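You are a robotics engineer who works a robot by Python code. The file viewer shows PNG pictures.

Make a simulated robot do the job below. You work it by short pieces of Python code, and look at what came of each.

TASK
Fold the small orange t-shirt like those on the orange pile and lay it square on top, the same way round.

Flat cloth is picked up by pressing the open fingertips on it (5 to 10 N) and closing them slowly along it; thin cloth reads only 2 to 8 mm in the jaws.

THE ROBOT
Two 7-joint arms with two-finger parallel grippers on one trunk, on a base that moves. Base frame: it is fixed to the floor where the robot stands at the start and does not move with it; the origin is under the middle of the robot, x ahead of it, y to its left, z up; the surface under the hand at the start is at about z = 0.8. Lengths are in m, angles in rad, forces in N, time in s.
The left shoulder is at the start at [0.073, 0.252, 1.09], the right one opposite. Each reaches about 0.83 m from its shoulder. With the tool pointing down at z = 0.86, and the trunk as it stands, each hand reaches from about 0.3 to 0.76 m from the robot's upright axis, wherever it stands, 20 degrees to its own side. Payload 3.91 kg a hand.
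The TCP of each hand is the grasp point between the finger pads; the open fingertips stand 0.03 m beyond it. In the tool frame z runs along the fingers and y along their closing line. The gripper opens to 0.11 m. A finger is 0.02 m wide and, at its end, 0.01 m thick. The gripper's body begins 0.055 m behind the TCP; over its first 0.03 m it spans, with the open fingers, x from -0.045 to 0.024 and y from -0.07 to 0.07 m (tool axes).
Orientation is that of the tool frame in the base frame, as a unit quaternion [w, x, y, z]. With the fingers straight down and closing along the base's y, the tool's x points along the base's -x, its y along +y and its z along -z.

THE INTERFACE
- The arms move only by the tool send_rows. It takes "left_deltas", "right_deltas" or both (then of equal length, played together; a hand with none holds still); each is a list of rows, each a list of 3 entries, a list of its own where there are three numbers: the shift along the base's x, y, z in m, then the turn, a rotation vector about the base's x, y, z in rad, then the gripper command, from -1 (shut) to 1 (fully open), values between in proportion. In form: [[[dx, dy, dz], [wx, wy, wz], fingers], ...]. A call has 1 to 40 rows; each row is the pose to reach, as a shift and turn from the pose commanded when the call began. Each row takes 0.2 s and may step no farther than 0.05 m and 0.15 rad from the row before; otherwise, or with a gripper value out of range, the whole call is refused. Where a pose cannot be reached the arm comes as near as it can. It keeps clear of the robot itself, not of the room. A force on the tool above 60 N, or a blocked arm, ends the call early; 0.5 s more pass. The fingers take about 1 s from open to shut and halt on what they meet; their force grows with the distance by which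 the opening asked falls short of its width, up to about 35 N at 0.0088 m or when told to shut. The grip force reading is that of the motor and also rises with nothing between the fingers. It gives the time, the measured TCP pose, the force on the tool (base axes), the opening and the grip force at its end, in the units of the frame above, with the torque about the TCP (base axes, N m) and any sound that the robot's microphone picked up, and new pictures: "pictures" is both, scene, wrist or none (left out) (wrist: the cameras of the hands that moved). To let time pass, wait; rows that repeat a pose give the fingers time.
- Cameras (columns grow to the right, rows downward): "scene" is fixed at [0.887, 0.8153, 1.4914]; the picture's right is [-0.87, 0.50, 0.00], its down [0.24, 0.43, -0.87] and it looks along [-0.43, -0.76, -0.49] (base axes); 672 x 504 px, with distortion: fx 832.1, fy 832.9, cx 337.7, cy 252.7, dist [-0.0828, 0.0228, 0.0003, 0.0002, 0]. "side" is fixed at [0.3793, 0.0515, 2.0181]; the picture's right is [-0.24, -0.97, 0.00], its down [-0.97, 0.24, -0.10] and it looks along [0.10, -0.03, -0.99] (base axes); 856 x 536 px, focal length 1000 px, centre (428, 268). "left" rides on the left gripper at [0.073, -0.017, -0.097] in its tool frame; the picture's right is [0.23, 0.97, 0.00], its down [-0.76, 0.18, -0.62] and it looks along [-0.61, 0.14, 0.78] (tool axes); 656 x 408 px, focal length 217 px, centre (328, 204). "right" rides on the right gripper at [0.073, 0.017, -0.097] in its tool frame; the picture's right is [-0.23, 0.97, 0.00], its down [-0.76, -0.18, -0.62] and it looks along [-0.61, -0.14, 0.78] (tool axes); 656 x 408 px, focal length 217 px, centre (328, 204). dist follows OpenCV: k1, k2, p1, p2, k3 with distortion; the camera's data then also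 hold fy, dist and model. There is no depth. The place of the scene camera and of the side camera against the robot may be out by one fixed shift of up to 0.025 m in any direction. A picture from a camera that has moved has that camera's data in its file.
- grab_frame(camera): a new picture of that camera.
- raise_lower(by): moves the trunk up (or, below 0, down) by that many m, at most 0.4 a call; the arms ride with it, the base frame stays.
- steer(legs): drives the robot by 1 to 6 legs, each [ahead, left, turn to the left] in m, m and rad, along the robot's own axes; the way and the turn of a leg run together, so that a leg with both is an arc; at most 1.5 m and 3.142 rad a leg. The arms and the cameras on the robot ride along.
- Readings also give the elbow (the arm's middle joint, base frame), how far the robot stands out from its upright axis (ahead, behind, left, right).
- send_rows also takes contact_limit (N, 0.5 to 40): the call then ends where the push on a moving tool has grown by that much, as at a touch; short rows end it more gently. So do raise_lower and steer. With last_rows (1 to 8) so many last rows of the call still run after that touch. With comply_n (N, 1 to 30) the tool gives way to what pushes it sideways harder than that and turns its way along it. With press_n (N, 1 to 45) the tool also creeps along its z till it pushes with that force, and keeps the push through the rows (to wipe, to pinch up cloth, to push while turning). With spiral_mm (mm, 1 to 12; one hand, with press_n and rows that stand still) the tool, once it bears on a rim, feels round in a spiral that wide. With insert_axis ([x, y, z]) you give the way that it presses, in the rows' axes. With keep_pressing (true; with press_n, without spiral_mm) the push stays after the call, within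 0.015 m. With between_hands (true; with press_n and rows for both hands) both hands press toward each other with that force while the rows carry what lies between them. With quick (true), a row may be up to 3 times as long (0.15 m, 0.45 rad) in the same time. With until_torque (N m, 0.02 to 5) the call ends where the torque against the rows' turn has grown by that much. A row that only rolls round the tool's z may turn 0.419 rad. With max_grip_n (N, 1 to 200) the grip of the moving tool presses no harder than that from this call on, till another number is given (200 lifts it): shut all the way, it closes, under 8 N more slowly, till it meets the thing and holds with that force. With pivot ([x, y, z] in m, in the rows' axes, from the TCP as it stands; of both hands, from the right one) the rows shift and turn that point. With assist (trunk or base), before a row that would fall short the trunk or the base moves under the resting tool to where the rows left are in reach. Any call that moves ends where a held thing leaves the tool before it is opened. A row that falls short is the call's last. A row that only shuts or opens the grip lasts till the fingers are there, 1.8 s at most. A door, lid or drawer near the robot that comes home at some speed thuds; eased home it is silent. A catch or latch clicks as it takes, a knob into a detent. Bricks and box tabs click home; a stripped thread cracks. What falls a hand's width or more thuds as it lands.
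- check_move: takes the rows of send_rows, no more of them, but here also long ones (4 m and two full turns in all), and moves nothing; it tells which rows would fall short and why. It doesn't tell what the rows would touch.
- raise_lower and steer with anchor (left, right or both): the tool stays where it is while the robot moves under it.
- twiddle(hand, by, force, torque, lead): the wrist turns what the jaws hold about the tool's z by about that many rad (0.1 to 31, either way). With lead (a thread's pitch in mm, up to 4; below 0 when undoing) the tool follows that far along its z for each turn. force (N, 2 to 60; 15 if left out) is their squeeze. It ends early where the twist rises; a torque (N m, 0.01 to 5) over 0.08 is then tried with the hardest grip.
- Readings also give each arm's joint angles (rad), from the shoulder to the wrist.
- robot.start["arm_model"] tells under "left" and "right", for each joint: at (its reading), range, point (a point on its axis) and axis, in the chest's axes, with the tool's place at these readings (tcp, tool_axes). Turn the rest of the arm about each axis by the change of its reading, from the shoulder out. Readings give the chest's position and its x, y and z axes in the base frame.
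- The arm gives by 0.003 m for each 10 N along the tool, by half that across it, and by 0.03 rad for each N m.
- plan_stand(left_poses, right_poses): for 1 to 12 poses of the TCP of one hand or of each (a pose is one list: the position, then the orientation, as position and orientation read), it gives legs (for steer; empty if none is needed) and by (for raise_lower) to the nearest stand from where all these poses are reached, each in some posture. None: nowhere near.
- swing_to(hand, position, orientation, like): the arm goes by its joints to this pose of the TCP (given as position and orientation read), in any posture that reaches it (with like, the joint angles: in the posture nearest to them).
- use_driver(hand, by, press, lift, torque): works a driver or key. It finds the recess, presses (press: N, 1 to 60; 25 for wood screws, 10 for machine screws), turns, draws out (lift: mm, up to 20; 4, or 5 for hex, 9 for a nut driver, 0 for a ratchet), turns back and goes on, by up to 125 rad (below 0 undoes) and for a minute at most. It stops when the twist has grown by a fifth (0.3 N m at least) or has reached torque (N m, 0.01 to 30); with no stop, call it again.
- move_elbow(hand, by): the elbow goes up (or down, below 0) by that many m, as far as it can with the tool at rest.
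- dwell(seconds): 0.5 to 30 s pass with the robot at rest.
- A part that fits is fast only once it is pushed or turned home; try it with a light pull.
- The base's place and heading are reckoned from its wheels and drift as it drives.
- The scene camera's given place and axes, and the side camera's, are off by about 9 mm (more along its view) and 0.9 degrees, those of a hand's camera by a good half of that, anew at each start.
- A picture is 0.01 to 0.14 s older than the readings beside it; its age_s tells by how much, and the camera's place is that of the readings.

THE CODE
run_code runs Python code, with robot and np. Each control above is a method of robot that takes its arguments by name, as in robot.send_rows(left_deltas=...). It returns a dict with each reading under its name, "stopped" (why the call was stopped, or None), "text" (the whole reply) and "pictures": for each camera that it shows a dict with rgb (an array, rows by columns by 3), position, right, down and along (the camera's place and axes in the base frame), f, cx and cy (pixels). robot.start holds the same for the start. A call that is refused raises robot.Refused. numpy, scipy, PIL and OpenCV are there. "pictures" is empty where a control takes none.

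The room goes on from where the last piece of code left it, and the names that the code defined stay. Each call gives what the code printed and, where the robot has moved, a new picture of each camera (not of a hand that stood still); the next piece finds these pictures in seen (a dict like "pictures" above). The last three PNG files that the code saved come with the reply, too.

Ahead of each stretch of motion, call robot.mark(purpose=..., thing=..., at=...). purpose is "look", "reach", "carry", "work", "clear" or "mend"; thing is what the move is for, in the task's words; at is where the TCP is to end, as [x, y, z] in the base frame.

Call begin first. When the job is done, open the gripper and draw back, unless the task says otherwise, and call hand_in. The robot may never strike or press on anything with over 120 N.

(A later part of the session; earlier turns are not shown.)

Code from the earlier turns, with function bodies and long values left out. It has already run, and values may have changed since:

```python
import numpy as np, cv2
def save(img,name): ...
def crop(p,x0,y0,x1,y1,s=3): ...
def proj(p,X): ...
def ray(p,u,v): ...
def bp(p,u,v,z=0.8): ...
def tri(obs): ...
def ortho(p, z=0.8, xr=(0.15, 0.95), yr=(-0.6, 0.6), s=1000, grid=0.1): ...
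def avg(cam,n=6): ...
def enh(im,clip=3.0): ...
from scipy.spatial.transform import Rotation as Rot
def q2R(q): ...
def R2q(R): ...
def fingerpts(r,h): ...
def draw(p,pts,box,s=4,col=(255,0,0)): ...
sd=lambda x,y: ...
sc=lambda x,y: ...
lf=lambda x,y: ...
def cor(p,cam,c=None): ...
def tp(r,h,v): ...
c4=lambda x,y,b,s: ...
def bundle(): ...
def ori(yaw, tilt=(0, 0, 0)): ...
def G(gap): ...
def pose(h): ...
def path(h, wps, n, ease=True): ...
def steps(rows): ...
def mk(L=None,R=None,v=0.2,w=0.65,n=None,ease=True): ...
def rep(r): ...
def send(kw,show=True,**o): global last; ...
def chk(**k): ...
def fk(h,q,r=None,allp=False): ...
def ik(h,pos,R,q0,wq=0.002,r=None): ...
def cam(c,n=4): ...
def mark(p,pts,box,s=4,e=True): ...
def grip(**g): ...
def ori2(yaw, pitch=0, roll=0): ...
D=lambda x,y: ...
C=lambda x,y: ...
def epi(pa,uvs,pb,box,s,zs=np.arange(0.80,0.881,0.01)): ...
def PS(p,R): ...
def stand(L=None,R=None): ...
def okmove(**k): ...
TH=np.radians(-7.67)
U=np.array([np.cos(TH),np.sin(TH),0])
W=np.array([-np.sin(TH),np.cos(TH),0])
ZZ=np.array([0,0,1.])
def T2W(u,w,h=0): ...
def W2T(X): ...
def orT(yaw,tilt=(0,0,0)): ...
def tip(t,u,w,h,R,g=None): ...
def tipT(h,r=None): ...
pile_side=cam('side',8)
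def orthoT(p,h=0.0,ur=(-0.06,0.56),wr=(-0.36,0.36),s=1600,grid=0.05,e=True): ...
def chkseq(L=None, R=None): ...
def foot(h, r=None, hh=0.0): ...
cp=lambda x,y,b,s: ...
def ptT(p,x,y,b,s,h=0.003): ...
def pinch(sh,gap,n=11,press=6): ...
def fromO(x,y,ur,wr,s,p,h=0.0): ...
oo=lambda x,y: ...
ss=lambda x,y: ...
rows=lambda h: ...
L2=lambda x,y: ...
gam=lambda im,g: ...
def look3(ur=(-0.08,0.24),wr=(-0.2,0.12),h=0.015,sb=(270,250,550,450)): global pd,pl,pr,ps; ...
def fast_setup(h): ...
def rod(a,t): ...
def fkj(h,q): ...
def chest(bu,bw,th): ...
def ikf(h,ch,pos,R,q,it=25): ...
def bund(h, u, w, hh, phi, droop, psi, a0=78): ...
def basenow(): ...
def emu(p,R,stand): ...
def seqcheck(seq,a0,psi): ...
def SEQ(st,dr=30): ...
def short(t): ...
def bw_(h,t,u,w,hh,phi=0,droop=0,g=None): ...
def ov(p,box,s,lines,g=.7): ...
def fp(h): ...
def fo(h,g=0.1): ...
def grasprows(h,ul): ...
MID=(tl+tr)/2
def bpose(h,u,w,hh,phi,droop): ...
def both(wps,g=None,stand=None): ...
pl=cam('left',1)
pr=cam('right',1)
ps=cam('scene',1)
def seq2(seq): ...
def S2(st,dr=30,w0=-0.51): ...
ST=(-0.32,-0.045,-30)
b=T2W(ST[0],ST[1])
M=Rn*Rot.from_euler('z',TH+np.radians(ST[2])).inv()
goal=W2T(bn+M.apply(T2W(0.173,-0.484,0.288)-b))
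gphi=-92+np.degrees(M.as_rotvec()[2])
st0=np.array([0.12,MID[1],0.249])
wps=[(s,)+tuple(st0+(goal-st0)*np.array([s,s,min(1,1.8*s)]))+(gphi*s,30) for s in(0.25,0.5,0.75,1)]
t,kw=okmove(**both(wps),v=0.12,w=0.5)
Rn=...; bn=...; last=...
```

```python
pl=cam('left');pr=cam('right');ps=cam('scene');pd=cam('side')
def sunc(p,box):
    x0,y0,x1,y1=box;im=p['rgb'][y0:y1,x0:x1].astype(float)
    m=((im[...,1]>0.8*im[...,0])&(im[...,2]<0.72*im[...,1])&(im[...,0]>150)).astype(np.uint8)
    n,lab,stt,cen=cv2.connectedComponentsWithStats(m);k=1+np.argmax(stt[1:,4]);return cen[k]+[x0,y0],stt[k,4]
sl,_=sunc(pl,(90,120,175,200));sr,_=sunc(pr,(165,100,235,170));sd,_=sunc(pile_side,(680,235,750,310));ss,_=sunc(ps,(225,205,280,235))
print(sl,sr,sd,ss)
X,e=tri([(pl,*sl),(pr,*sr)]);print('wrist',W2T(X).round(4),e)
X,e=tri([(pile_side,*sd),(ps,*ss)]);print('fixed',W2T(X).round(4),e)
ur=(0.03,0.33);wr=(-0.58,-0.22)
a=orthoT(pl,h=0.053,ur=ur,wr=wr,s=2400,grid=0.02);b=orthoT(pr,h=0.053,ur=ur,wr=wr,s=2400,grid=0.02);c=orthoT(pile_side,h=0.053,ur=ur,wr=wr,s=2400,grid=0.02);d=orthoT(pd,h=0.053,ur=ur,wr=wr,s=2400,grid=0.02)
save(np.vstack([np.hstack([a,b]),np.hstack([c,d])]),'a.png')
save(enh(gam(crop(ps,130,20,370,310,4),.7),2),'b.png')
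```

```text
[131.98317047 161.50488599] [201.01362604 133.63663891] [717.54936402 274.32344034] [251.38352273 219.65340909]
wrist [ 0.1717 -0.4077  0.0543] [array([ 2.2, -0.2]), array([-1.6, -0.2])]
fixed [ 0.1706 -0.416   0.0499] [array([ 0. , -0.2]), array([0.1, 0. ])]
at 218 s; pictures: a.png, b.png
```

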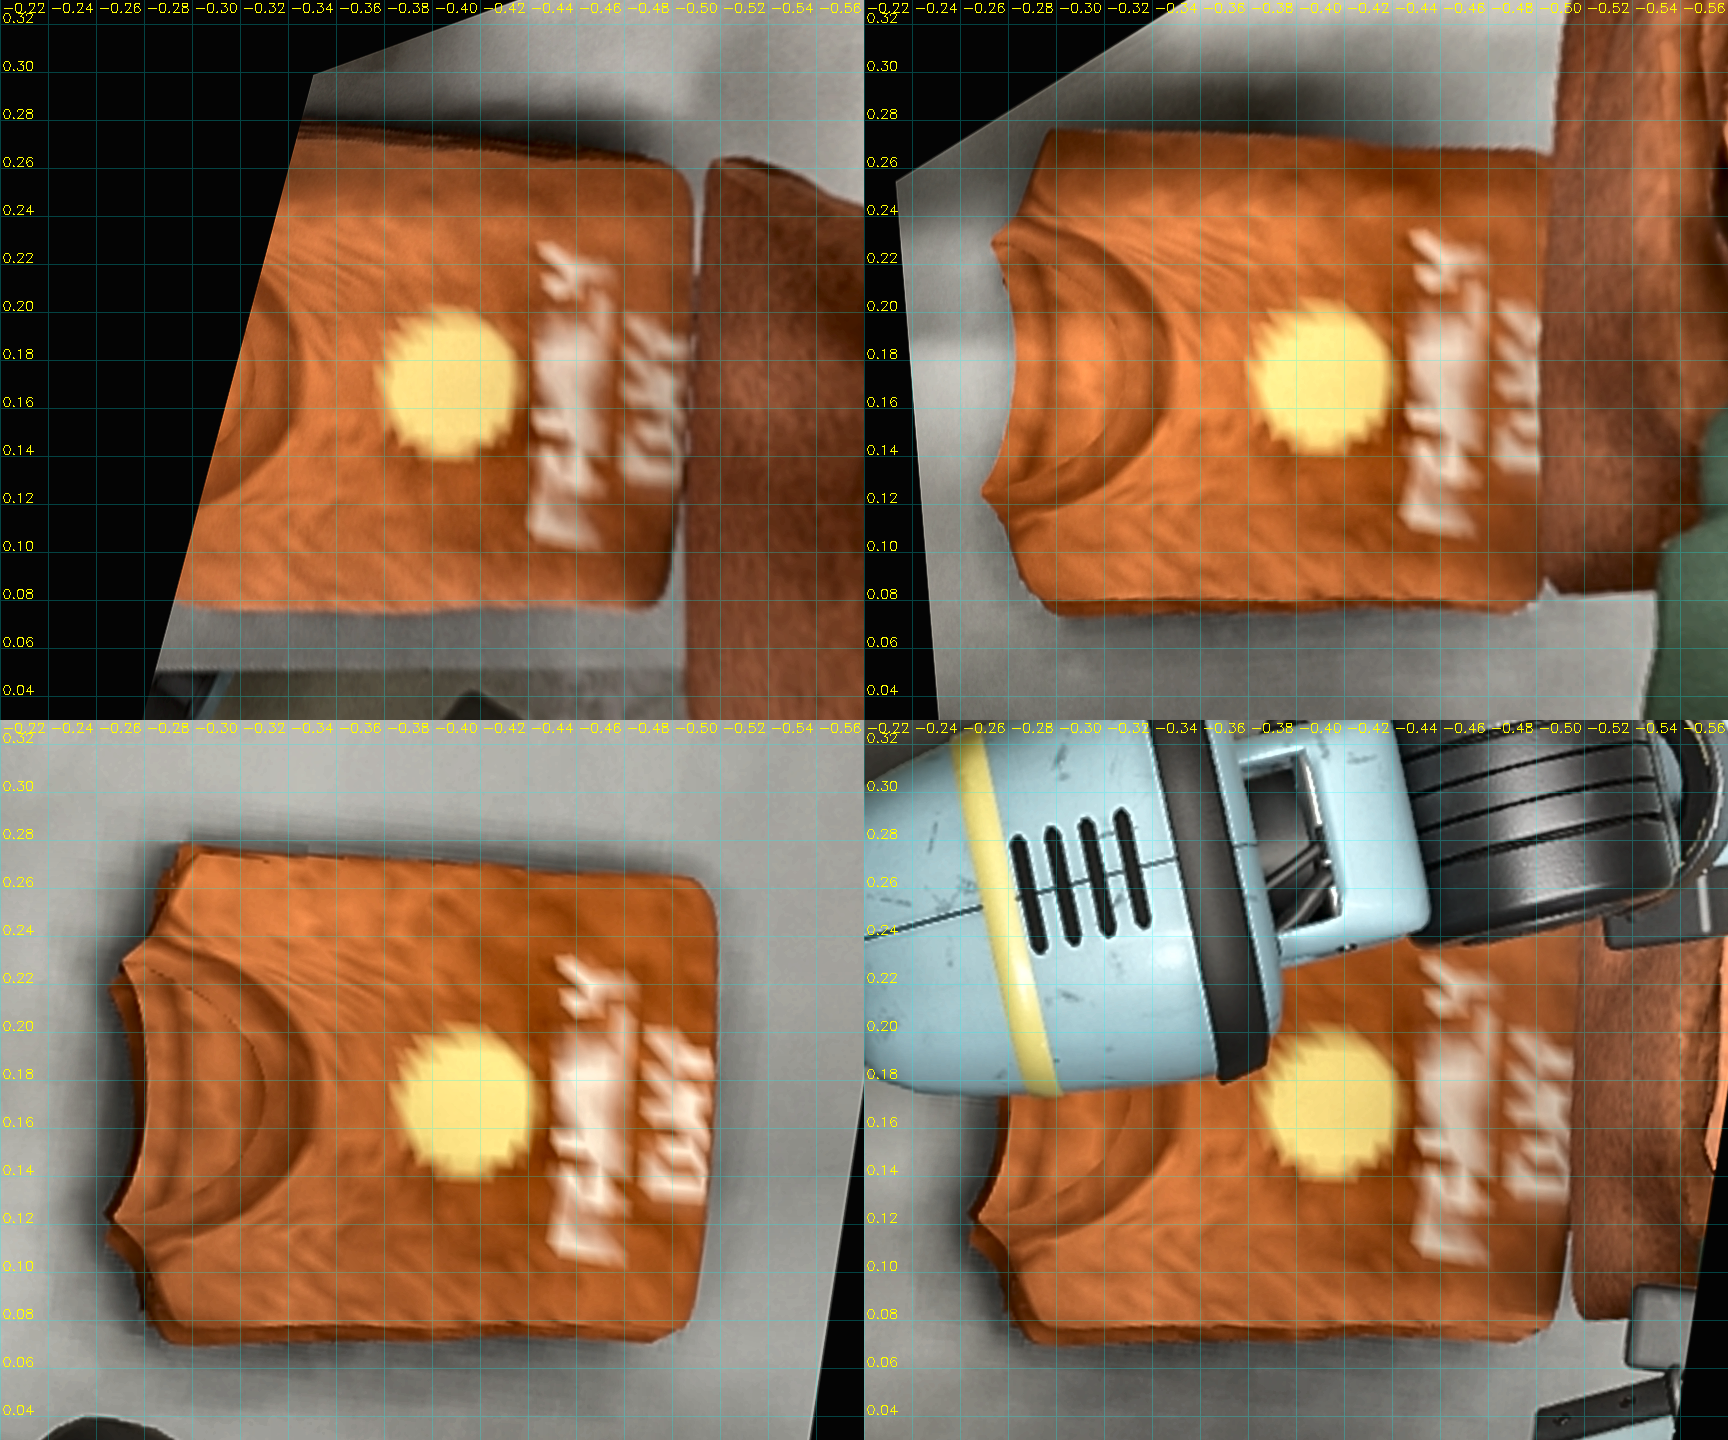

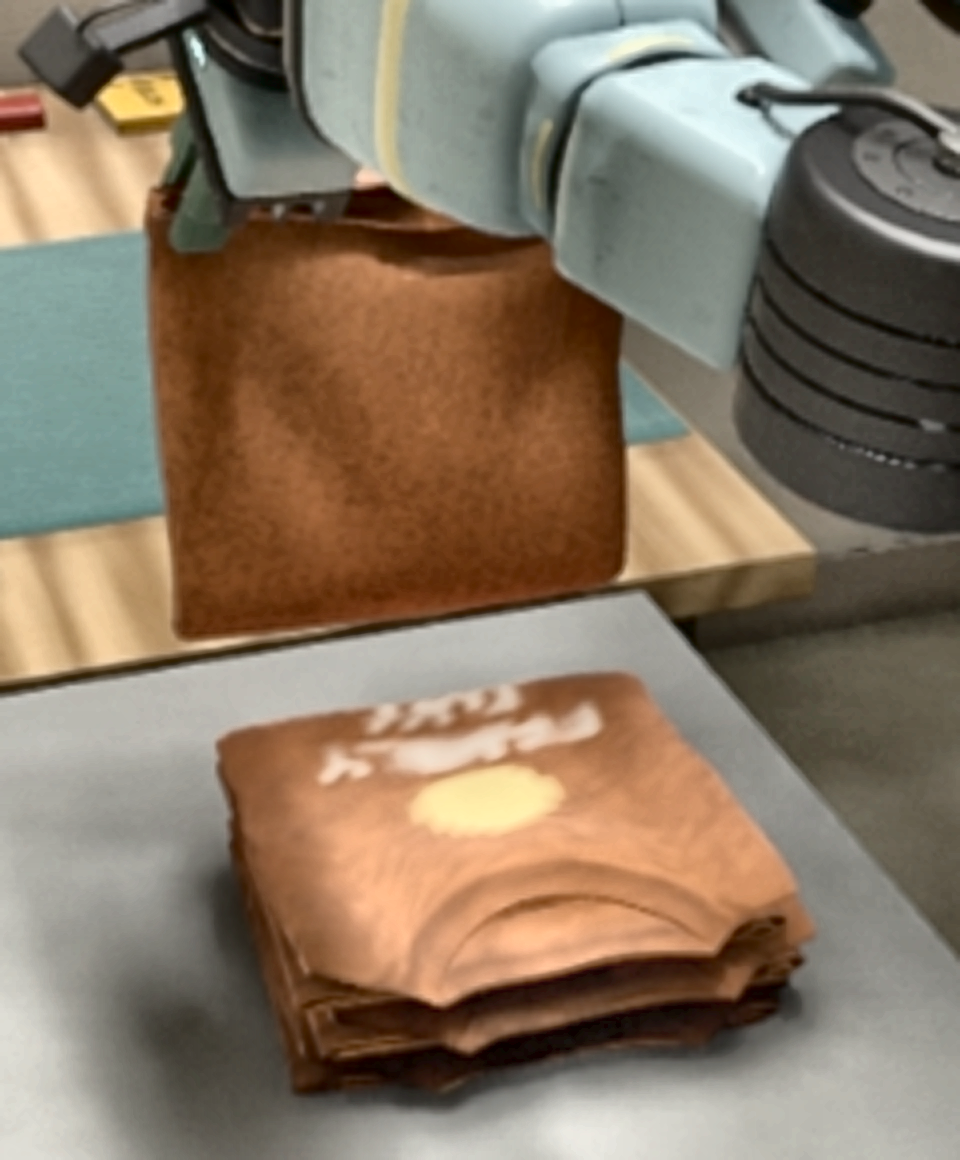

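```python
X,e=tri([(ps,130+620/4,20+572/4),(pd,810,339)]);print('right corner fixed',W2T(X).round(4),e)
for w0 in(-0.52,-0.53):
  for nm,px in(('L',(130+178/4,20+632/4)),('R',(130+620/4,20+572/4))):
    d=ray(ps,*px);s=((T2W(0,w0,0)-ps['position'])@W)/(d@W);print(nm,w0,W2T(ps['position']+s*d).round(4))
tl,tr=tipT('left'),tipT('right');print((tl+tr)/2,np.degrees(np.arctan2(*(tl-tr)[[1,0]])))
for h in('left','right'): print(h,np.degrees((pose(h)[1]*bpose(h,0,0,0,-92,30)[1].inv()).as_rotvec()))
LAYW=[(0.18,0.175,-0.476,0.252,-92,30),(0.5,0.175,-0.415,0.208,-92,27),(0.78,0.176,-0.358,0.152,-92,20),(1,0.176,-0.328,0.105,-92,12)]
t,kw=okmove(**both(LAYW),v=0.09,w=0.5);print(t,len(kw['left_deltas']))
```

```text
right corner fixed [ 0.0842 -0.4905  0.1079] [array([0.2, 0. ]), array([ 0.1, -0.3])]
L -0.52 [ 0.2735 -0.52    0.1002]
R -0.52 [ 0.0752 -0.52    0.0946]
L -0.53 [ 0.2718 -0.53    0.0957]
R -0.53 [ 0.072 -0.53   0.09 ]
[ 0.17965 -0.47995  0.2877 ] -3.099349407373021
left [-0.2148359   0.02589361  0.52841845]
right [0.09505294 0.04013233 0.51586764]
every row is in reach 21
at 218 s; pictures: scene, side
```

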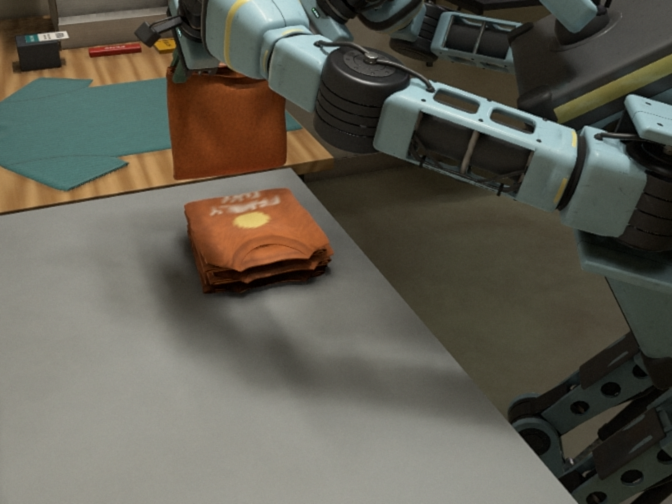

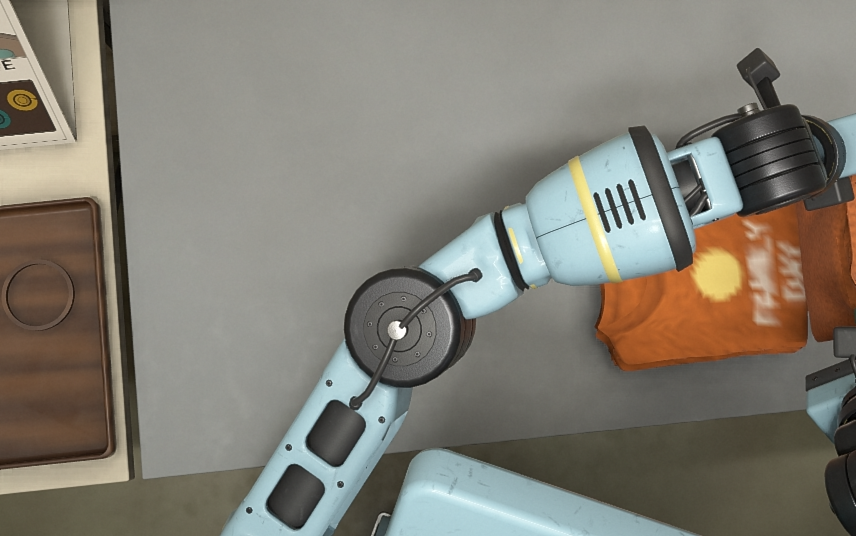

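```python
LAYW=[(0.17,0.172,-0.493,0.25,-92,31),(0.30,0.173,-0.472,0.226,-92,30),(0.55,0.174,-0.415,0.196,-92,27),(0.8,0.176,-0.358,0.146,-92,20),(1,0.177,-0.326,0.104,-92,12)]
t,kw=okmove(**both(LAYW),v=0.085,w=0.5);print(t,len(kw['left_deltas']))
if 'every row' in t:
    send(kw);print(tipT('left'),tipT('right'))
    pl=cam('left');pr=cam('right');ps=cam('scene');pd=cam('side')
    ur=(0.03,0.33);wr=(-0.58,-0.22)
    save(np.hstack([orthoT(pile_side,h=0.053,ur=ur,wr=wr,s=2400,grid=0.02),orthoT(pd,h=0.068,ur=ur,wr=wr,s=2400,grid=0.02)]),'a.png')
    save(enh(gam(crop(ps,140,110,380,320,5),.7),2),'b.png')
    save(np.hstack([enh(gam(crop(pl,160,40,460,290,3),.7),2),enh(gam(crop(pr,160,20,460,270,3),.8),2)]),'c.png')
```

```text
every row is in reach 24
t 223.0 stopped None
left [ 0.5087 -0.2155  0.9184] F [-0.5, 0.0, -0.1] gap 0.0077 gf 28.8 q [1.927, 0.665, -1.567, 1.745, 1.047, -0.478, -1.192]
right [ 0.35   -0.1923  0.9219] F [0.7, -0.6, 0.0] gap 0.007 gf 25.5 q [2.354, 0.108, -1.995, 2.121, -2.334, 1.752, 0.899]
["left joints allow a turn about the tool's z of: [4.363, -5.236]", "right joints allow a turn about the tool's z of: [2.443, -2.443]"]
[ 0.2498 -0.3311  0.1035] [ 0.104  -0.3204  0.1056]
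at 225 s; pictures: scene, right, left, side, a.png, b.png, c.png
```

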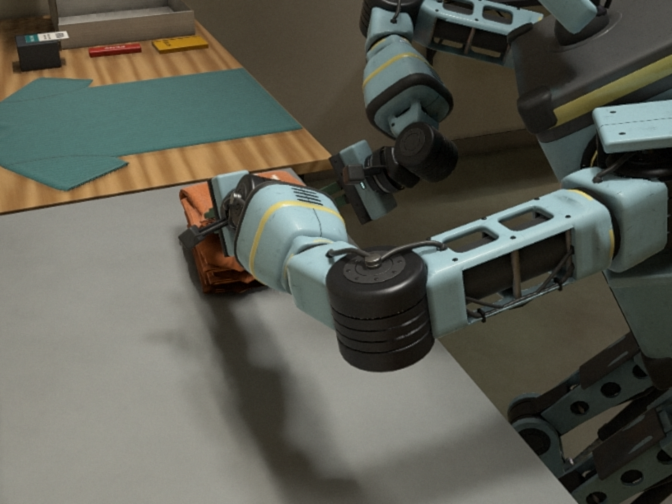

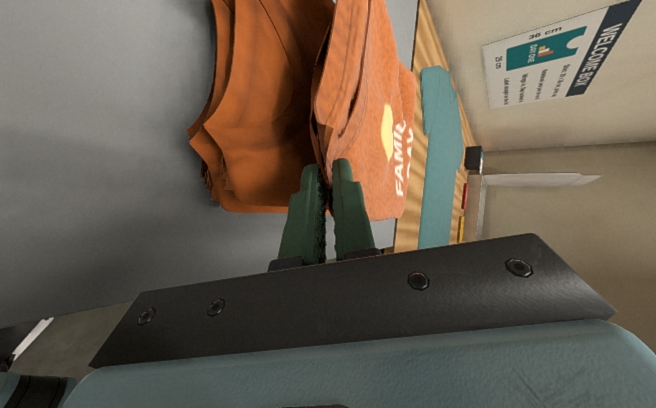

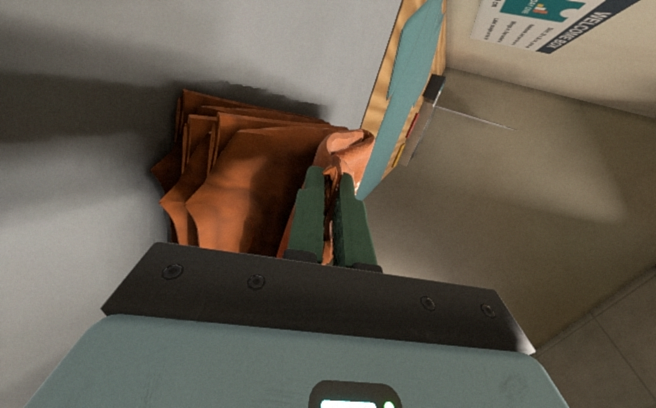

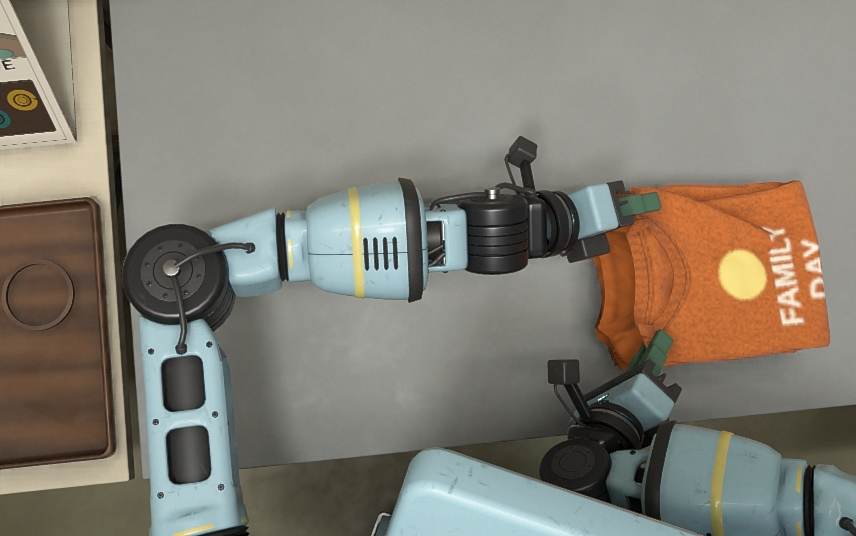

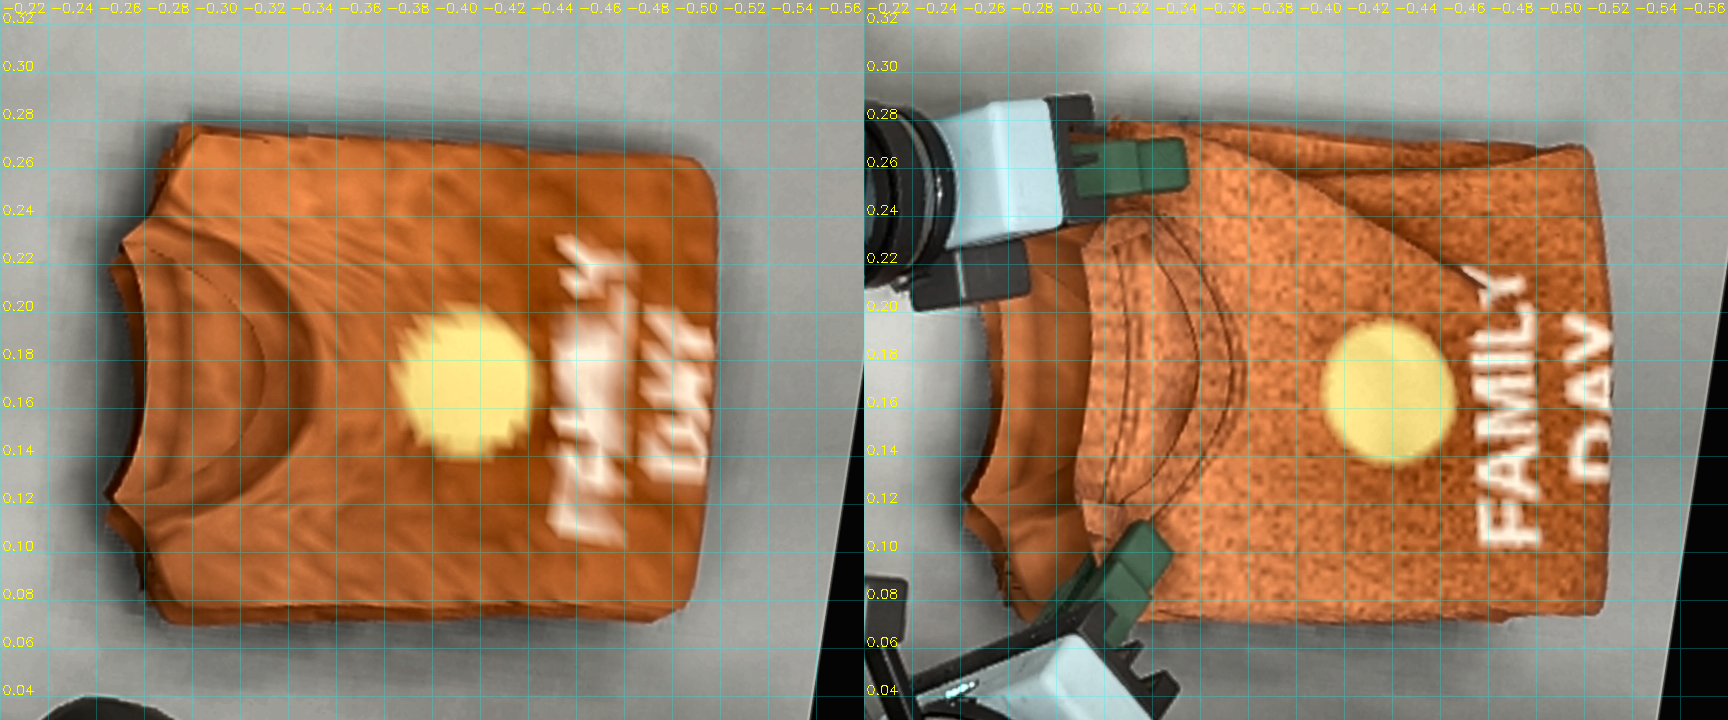

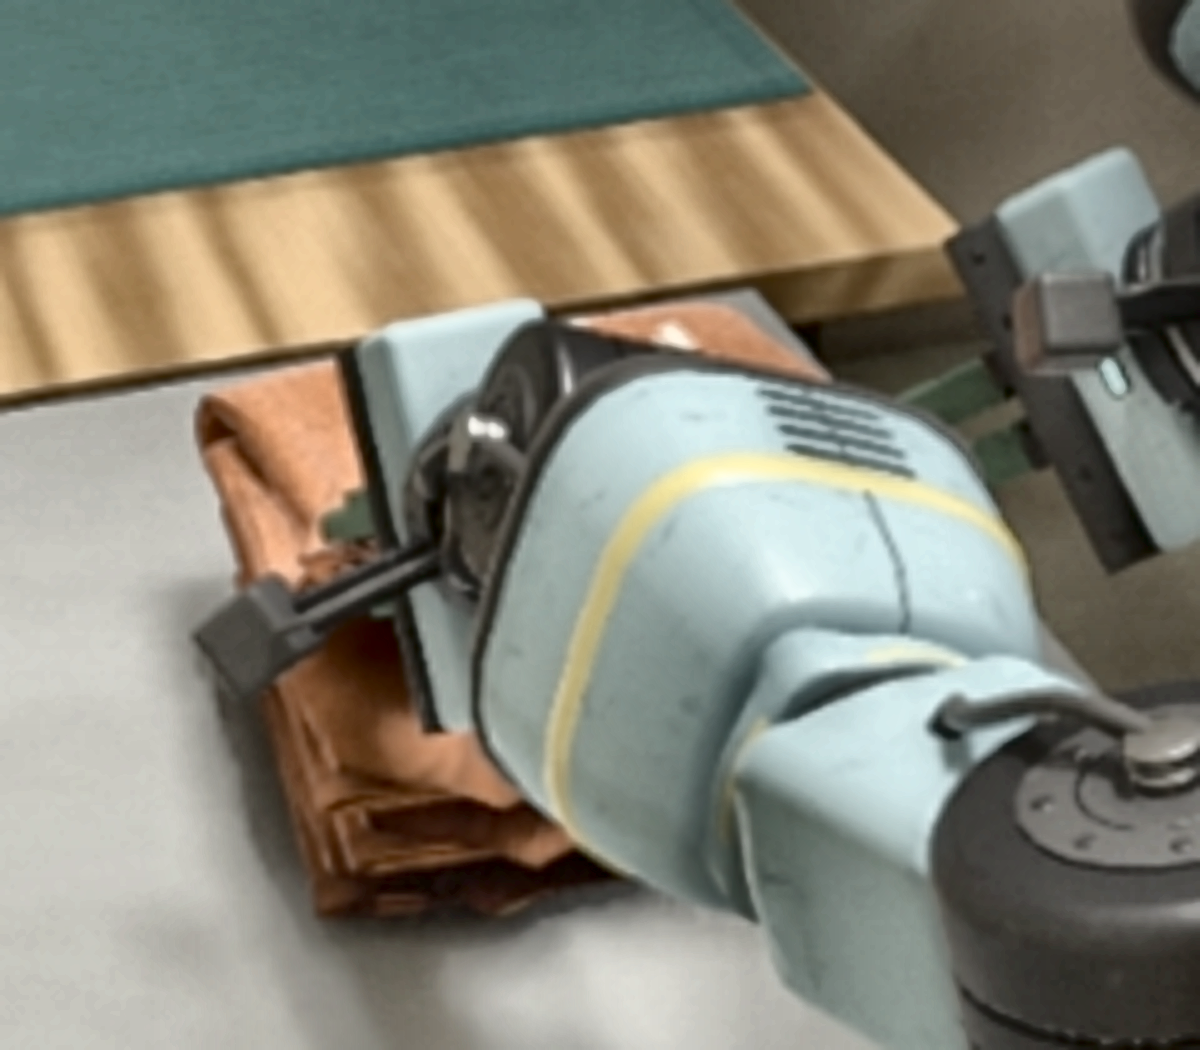

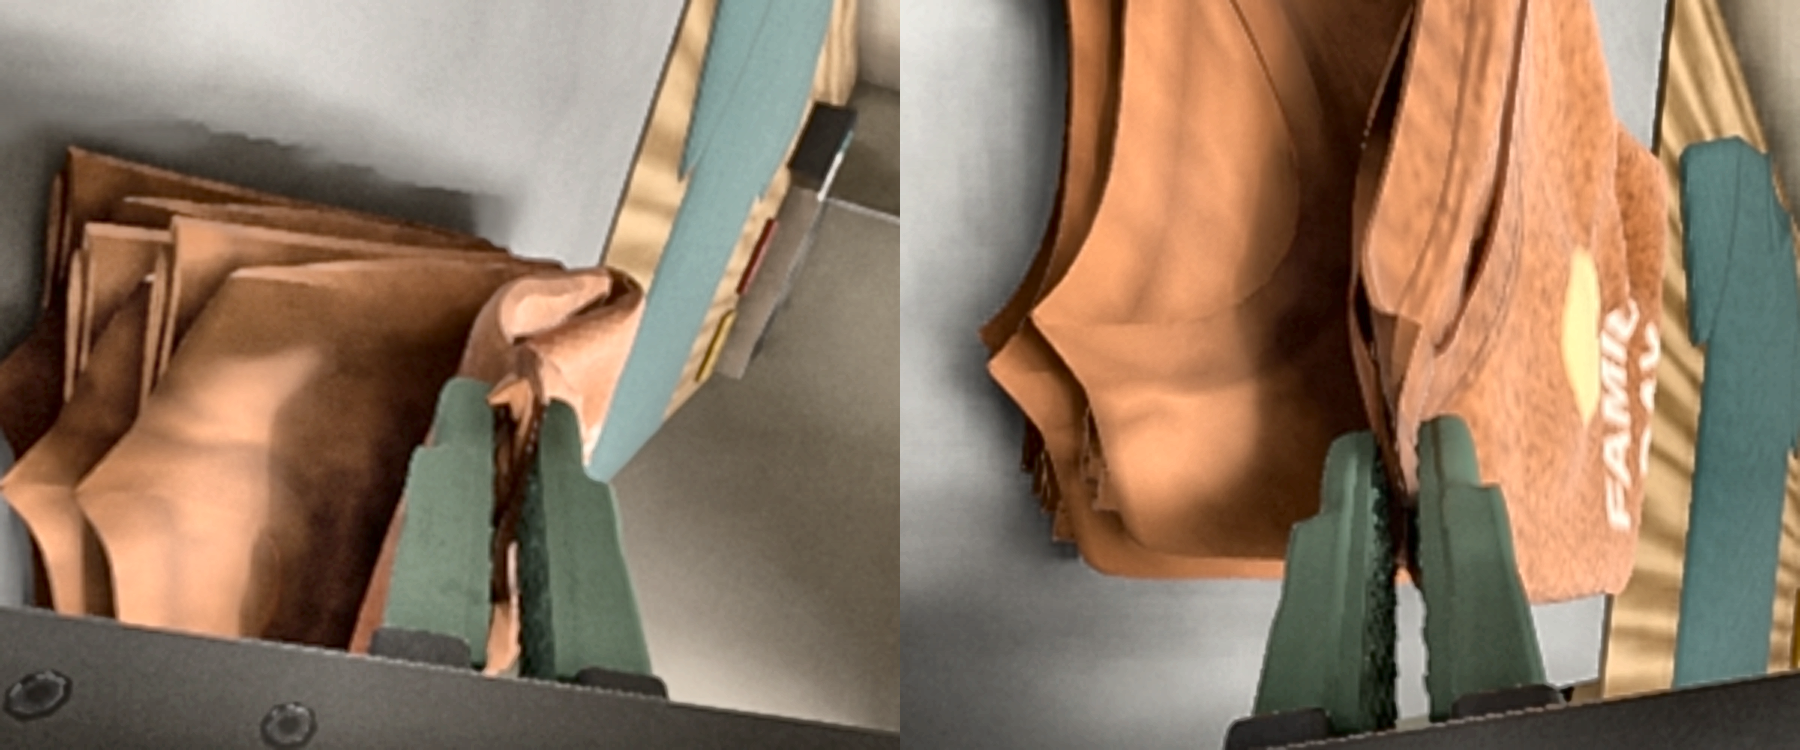

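```python
t,kw=okmove(**both([(0.55,0.1765,-0.313,0.083,-92,11),(1,0.176,-0.307,0.069,-92,10)]),v=0.04,w=0.5);print(t,len(kw['left_deltas']))
def lookP(h=0.068):
    global pl,pr,ps,pd
    pl=cam('left');pr=cam('right');ps=cam('scene');pd=cam('side')
    ur=(0.03,0.33);wr=(-0.58,-0.22)
    save(np.hstack([orthoT(pile_side,h=0.05,ur=ur,wr=wr,s=2400,grid=0.02),orthoT(pd,h=h,ur=ur,wr=wr,s=2400,grid=0.02)]),'a.png')
    save(enh(gam(crop(ps,140,110,380,320,5),.7),2),'b.png')
    save(np.hstack([enh(gam(crop(pl,160,40,460,290,3),.7),2),enh(gam(crop(pr,160,20,460,270,3),.8),2)]),'c.png')
if 'every row' in t:
    send(kw);print(tipT('left'),tipT('right'));lookP()
```

```text
every row is in reach 7
t 227.1 stopped None
left [ 0.5103 -0.1956  0.8828] F [0.1, -0.1, 1.2] gap 0.0077 gf 29.1 q [1.819, 0.716, -1.555, 1.768, 0.937, -0.396, -1.169]
right [ 0.3512 -0.1733  0.888 ] F [0.3, -0.5, 5.7] gap 0.007 gf 25.3 q [2.33, -0.021, -2.093, 2.061, -2.339, 1.763, 1.0]
["left joints allow a turn about the tool's z of: [4.189, -5.411]", "right joints allow a turn about the tool's z of: [2.269, -1.047]"]
[ 0.2488 -0.3117  0.0688] [ 0.1027 -0.3023  0.0726]
at 228 s; pictures: scene, right, left, side, a.png, b.png, c.png
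```

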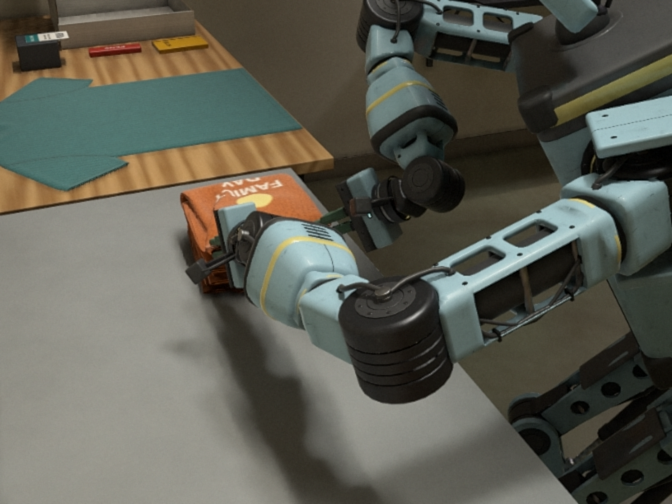

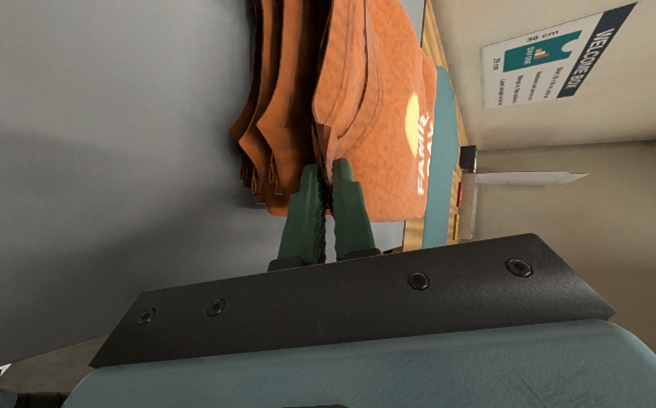

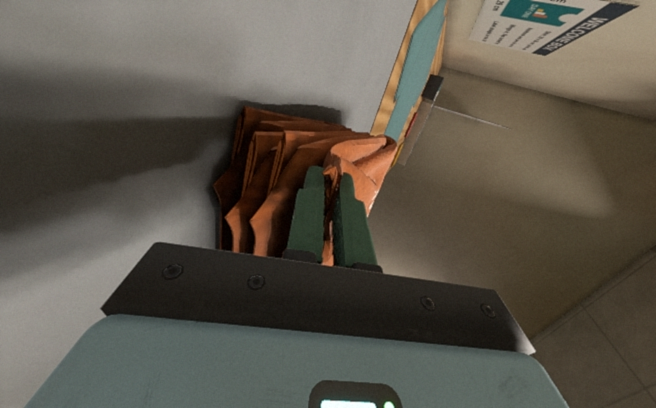

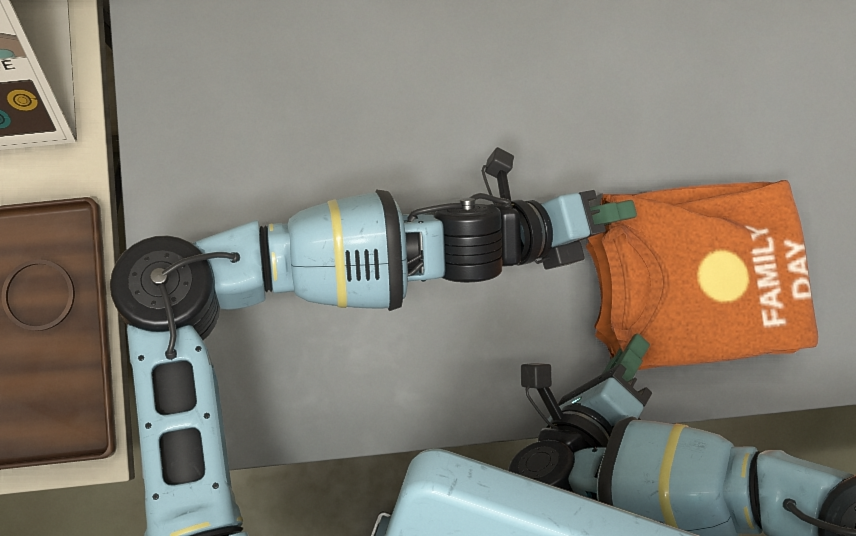

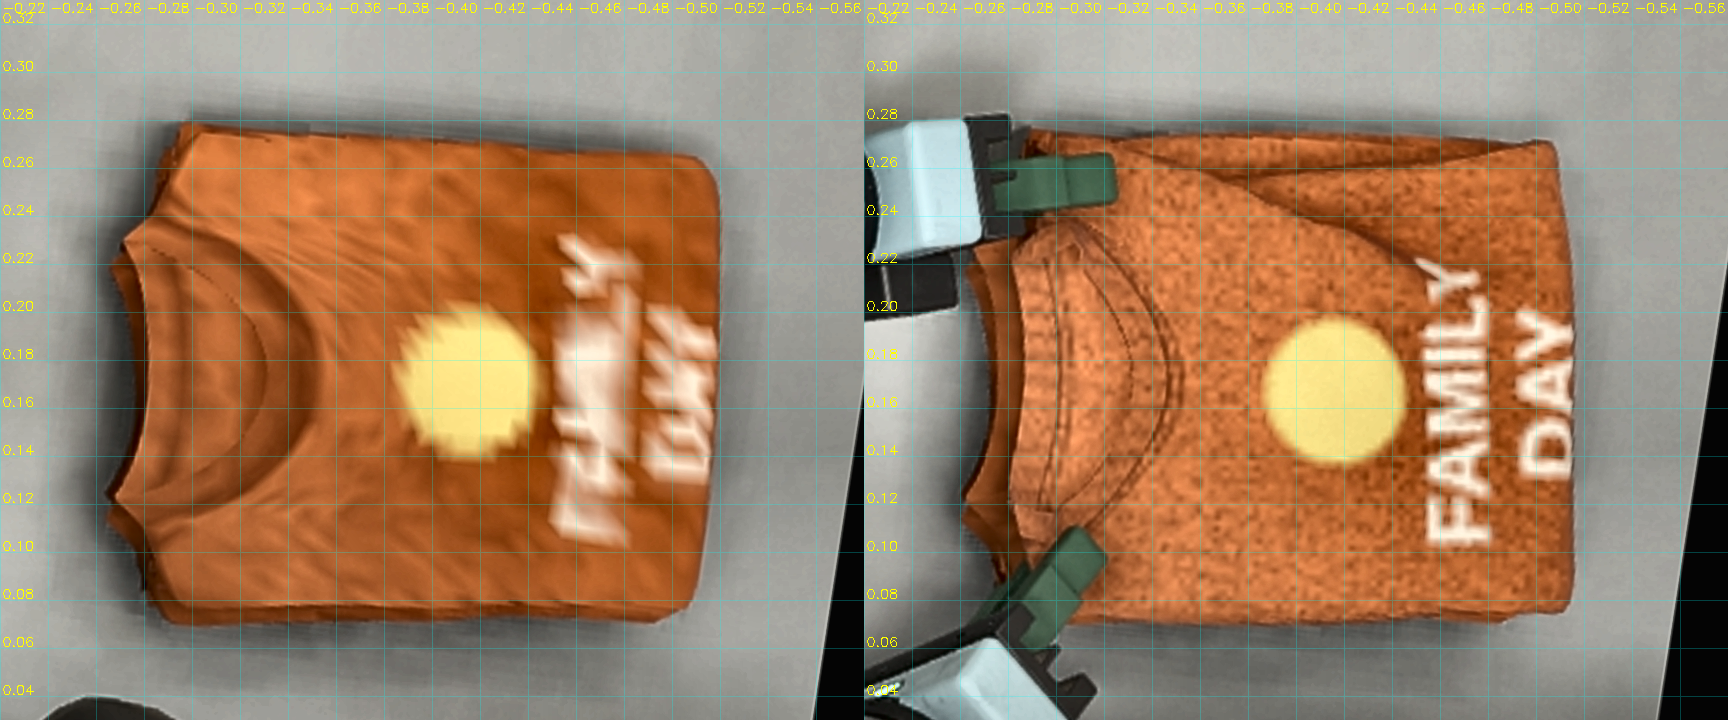

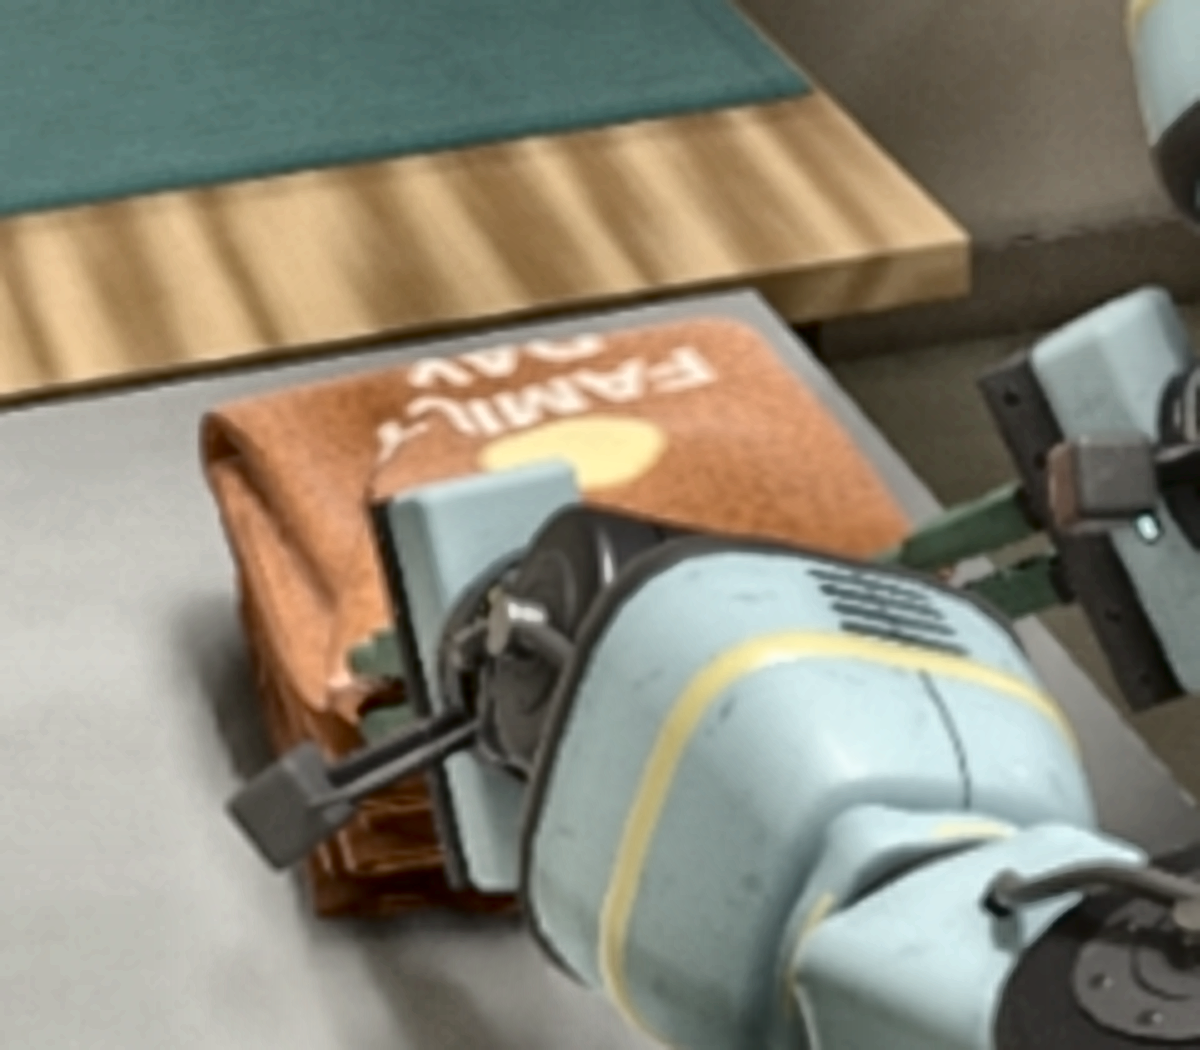

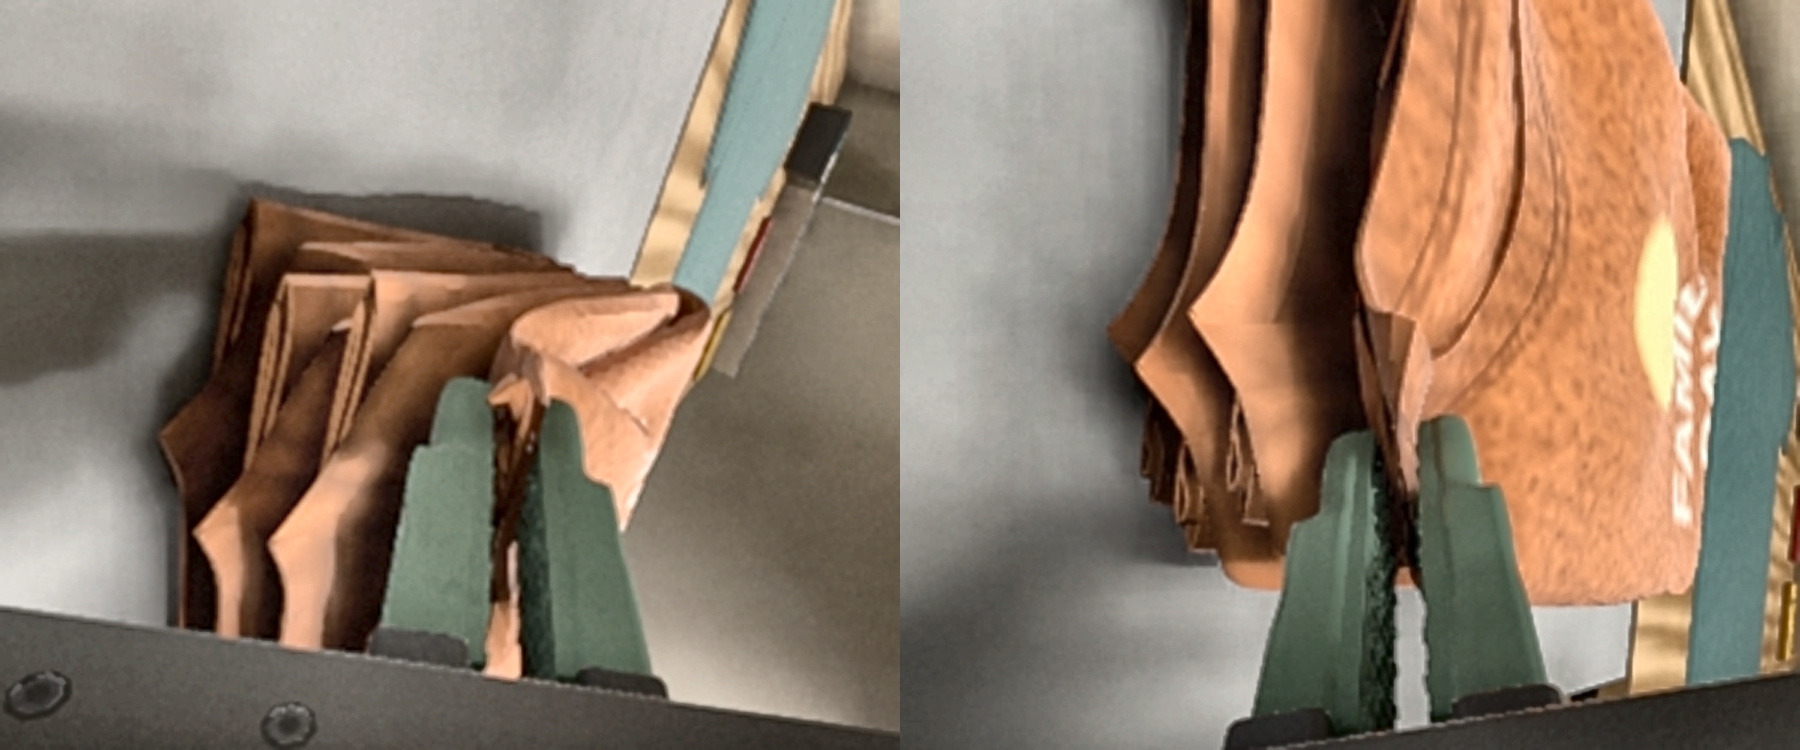

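```python
def relrows(h):
    p0,r0=pose(h);up=r0.apply([0,1,0]);up=up*np.sign(up[2])
    ex=0.002 if h=='right' else 0.0
    rise=[0.005,0.010,0.014,0.016];gaps=[None,0.014,0.022,0.030]
    rows=[[(up*a+ZZ*ex).tolist(),[0,0,0],-1.0 if g is None else G(g)] for a,g in zip(rise,gaps)]
    b=np.array(rows[-1][0])
    dw=[0.003,0.010,0.020,0.032,0.045,0.057,0.068,0.077,0.083,0.087,0.089];dh=[0,0,0,0,0.002,0.008,0.022,0.042,0.064,0.082,0.09]
    gg=[.03,.03,.03,.03,.03,.03,.032,.036,.042,.048,.05]
    for a,c,g in zip(dw,dh,gg):
        rows.append([(b+W*a+ZZ*c+(U*0.25*c if h=='right' else U*0.45*c)).tolist(),[0,0,0],G(g)])
    return rows
kw={h+'_deltas':relrows(h) for h in('left','right')}
t=robot.check_move(**kw)['text'];print(t)
if 'every row' in t:
    robot.mark(purpose='clear',thing='folded orange t-shirt on the pile',at=(pose('left')[0]+np.array(kw['left_deltas'][-1][0])).tolist())
    send(kw);print(tipT('left'),tipT('right'));lookP(0.075)
```

```text
every row is in reach
t 231.3 stopped None
left [ 0.5626 -0.1205  0.9864] F [0.4, -0.2, -0.1] gap 0.051 gf 0.0 q [2.091, 0.965, -1.606, 1.861, 1.56, -0.449, -1.621]
right [ 0.3885 -0.0956  0.9909] F [0.2, -0.2, -0.1] gap 0.051 gf 0.1 q [2.456, -0.168, -1.812, 1.888, -2.112, 1.85, 0.826]
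["left joints allow a turn about the tool's z of: [1.396, -4.538]", "right joints allow a turn about the tool's z of: [2.269, 0.0]"]
[ 0.2906 -0.2303  0.1723] [ 0.1292 -0.2202  0.1754]
at 231 s; pictures: scene, right, left, side, a.png, b.png, c.png
```

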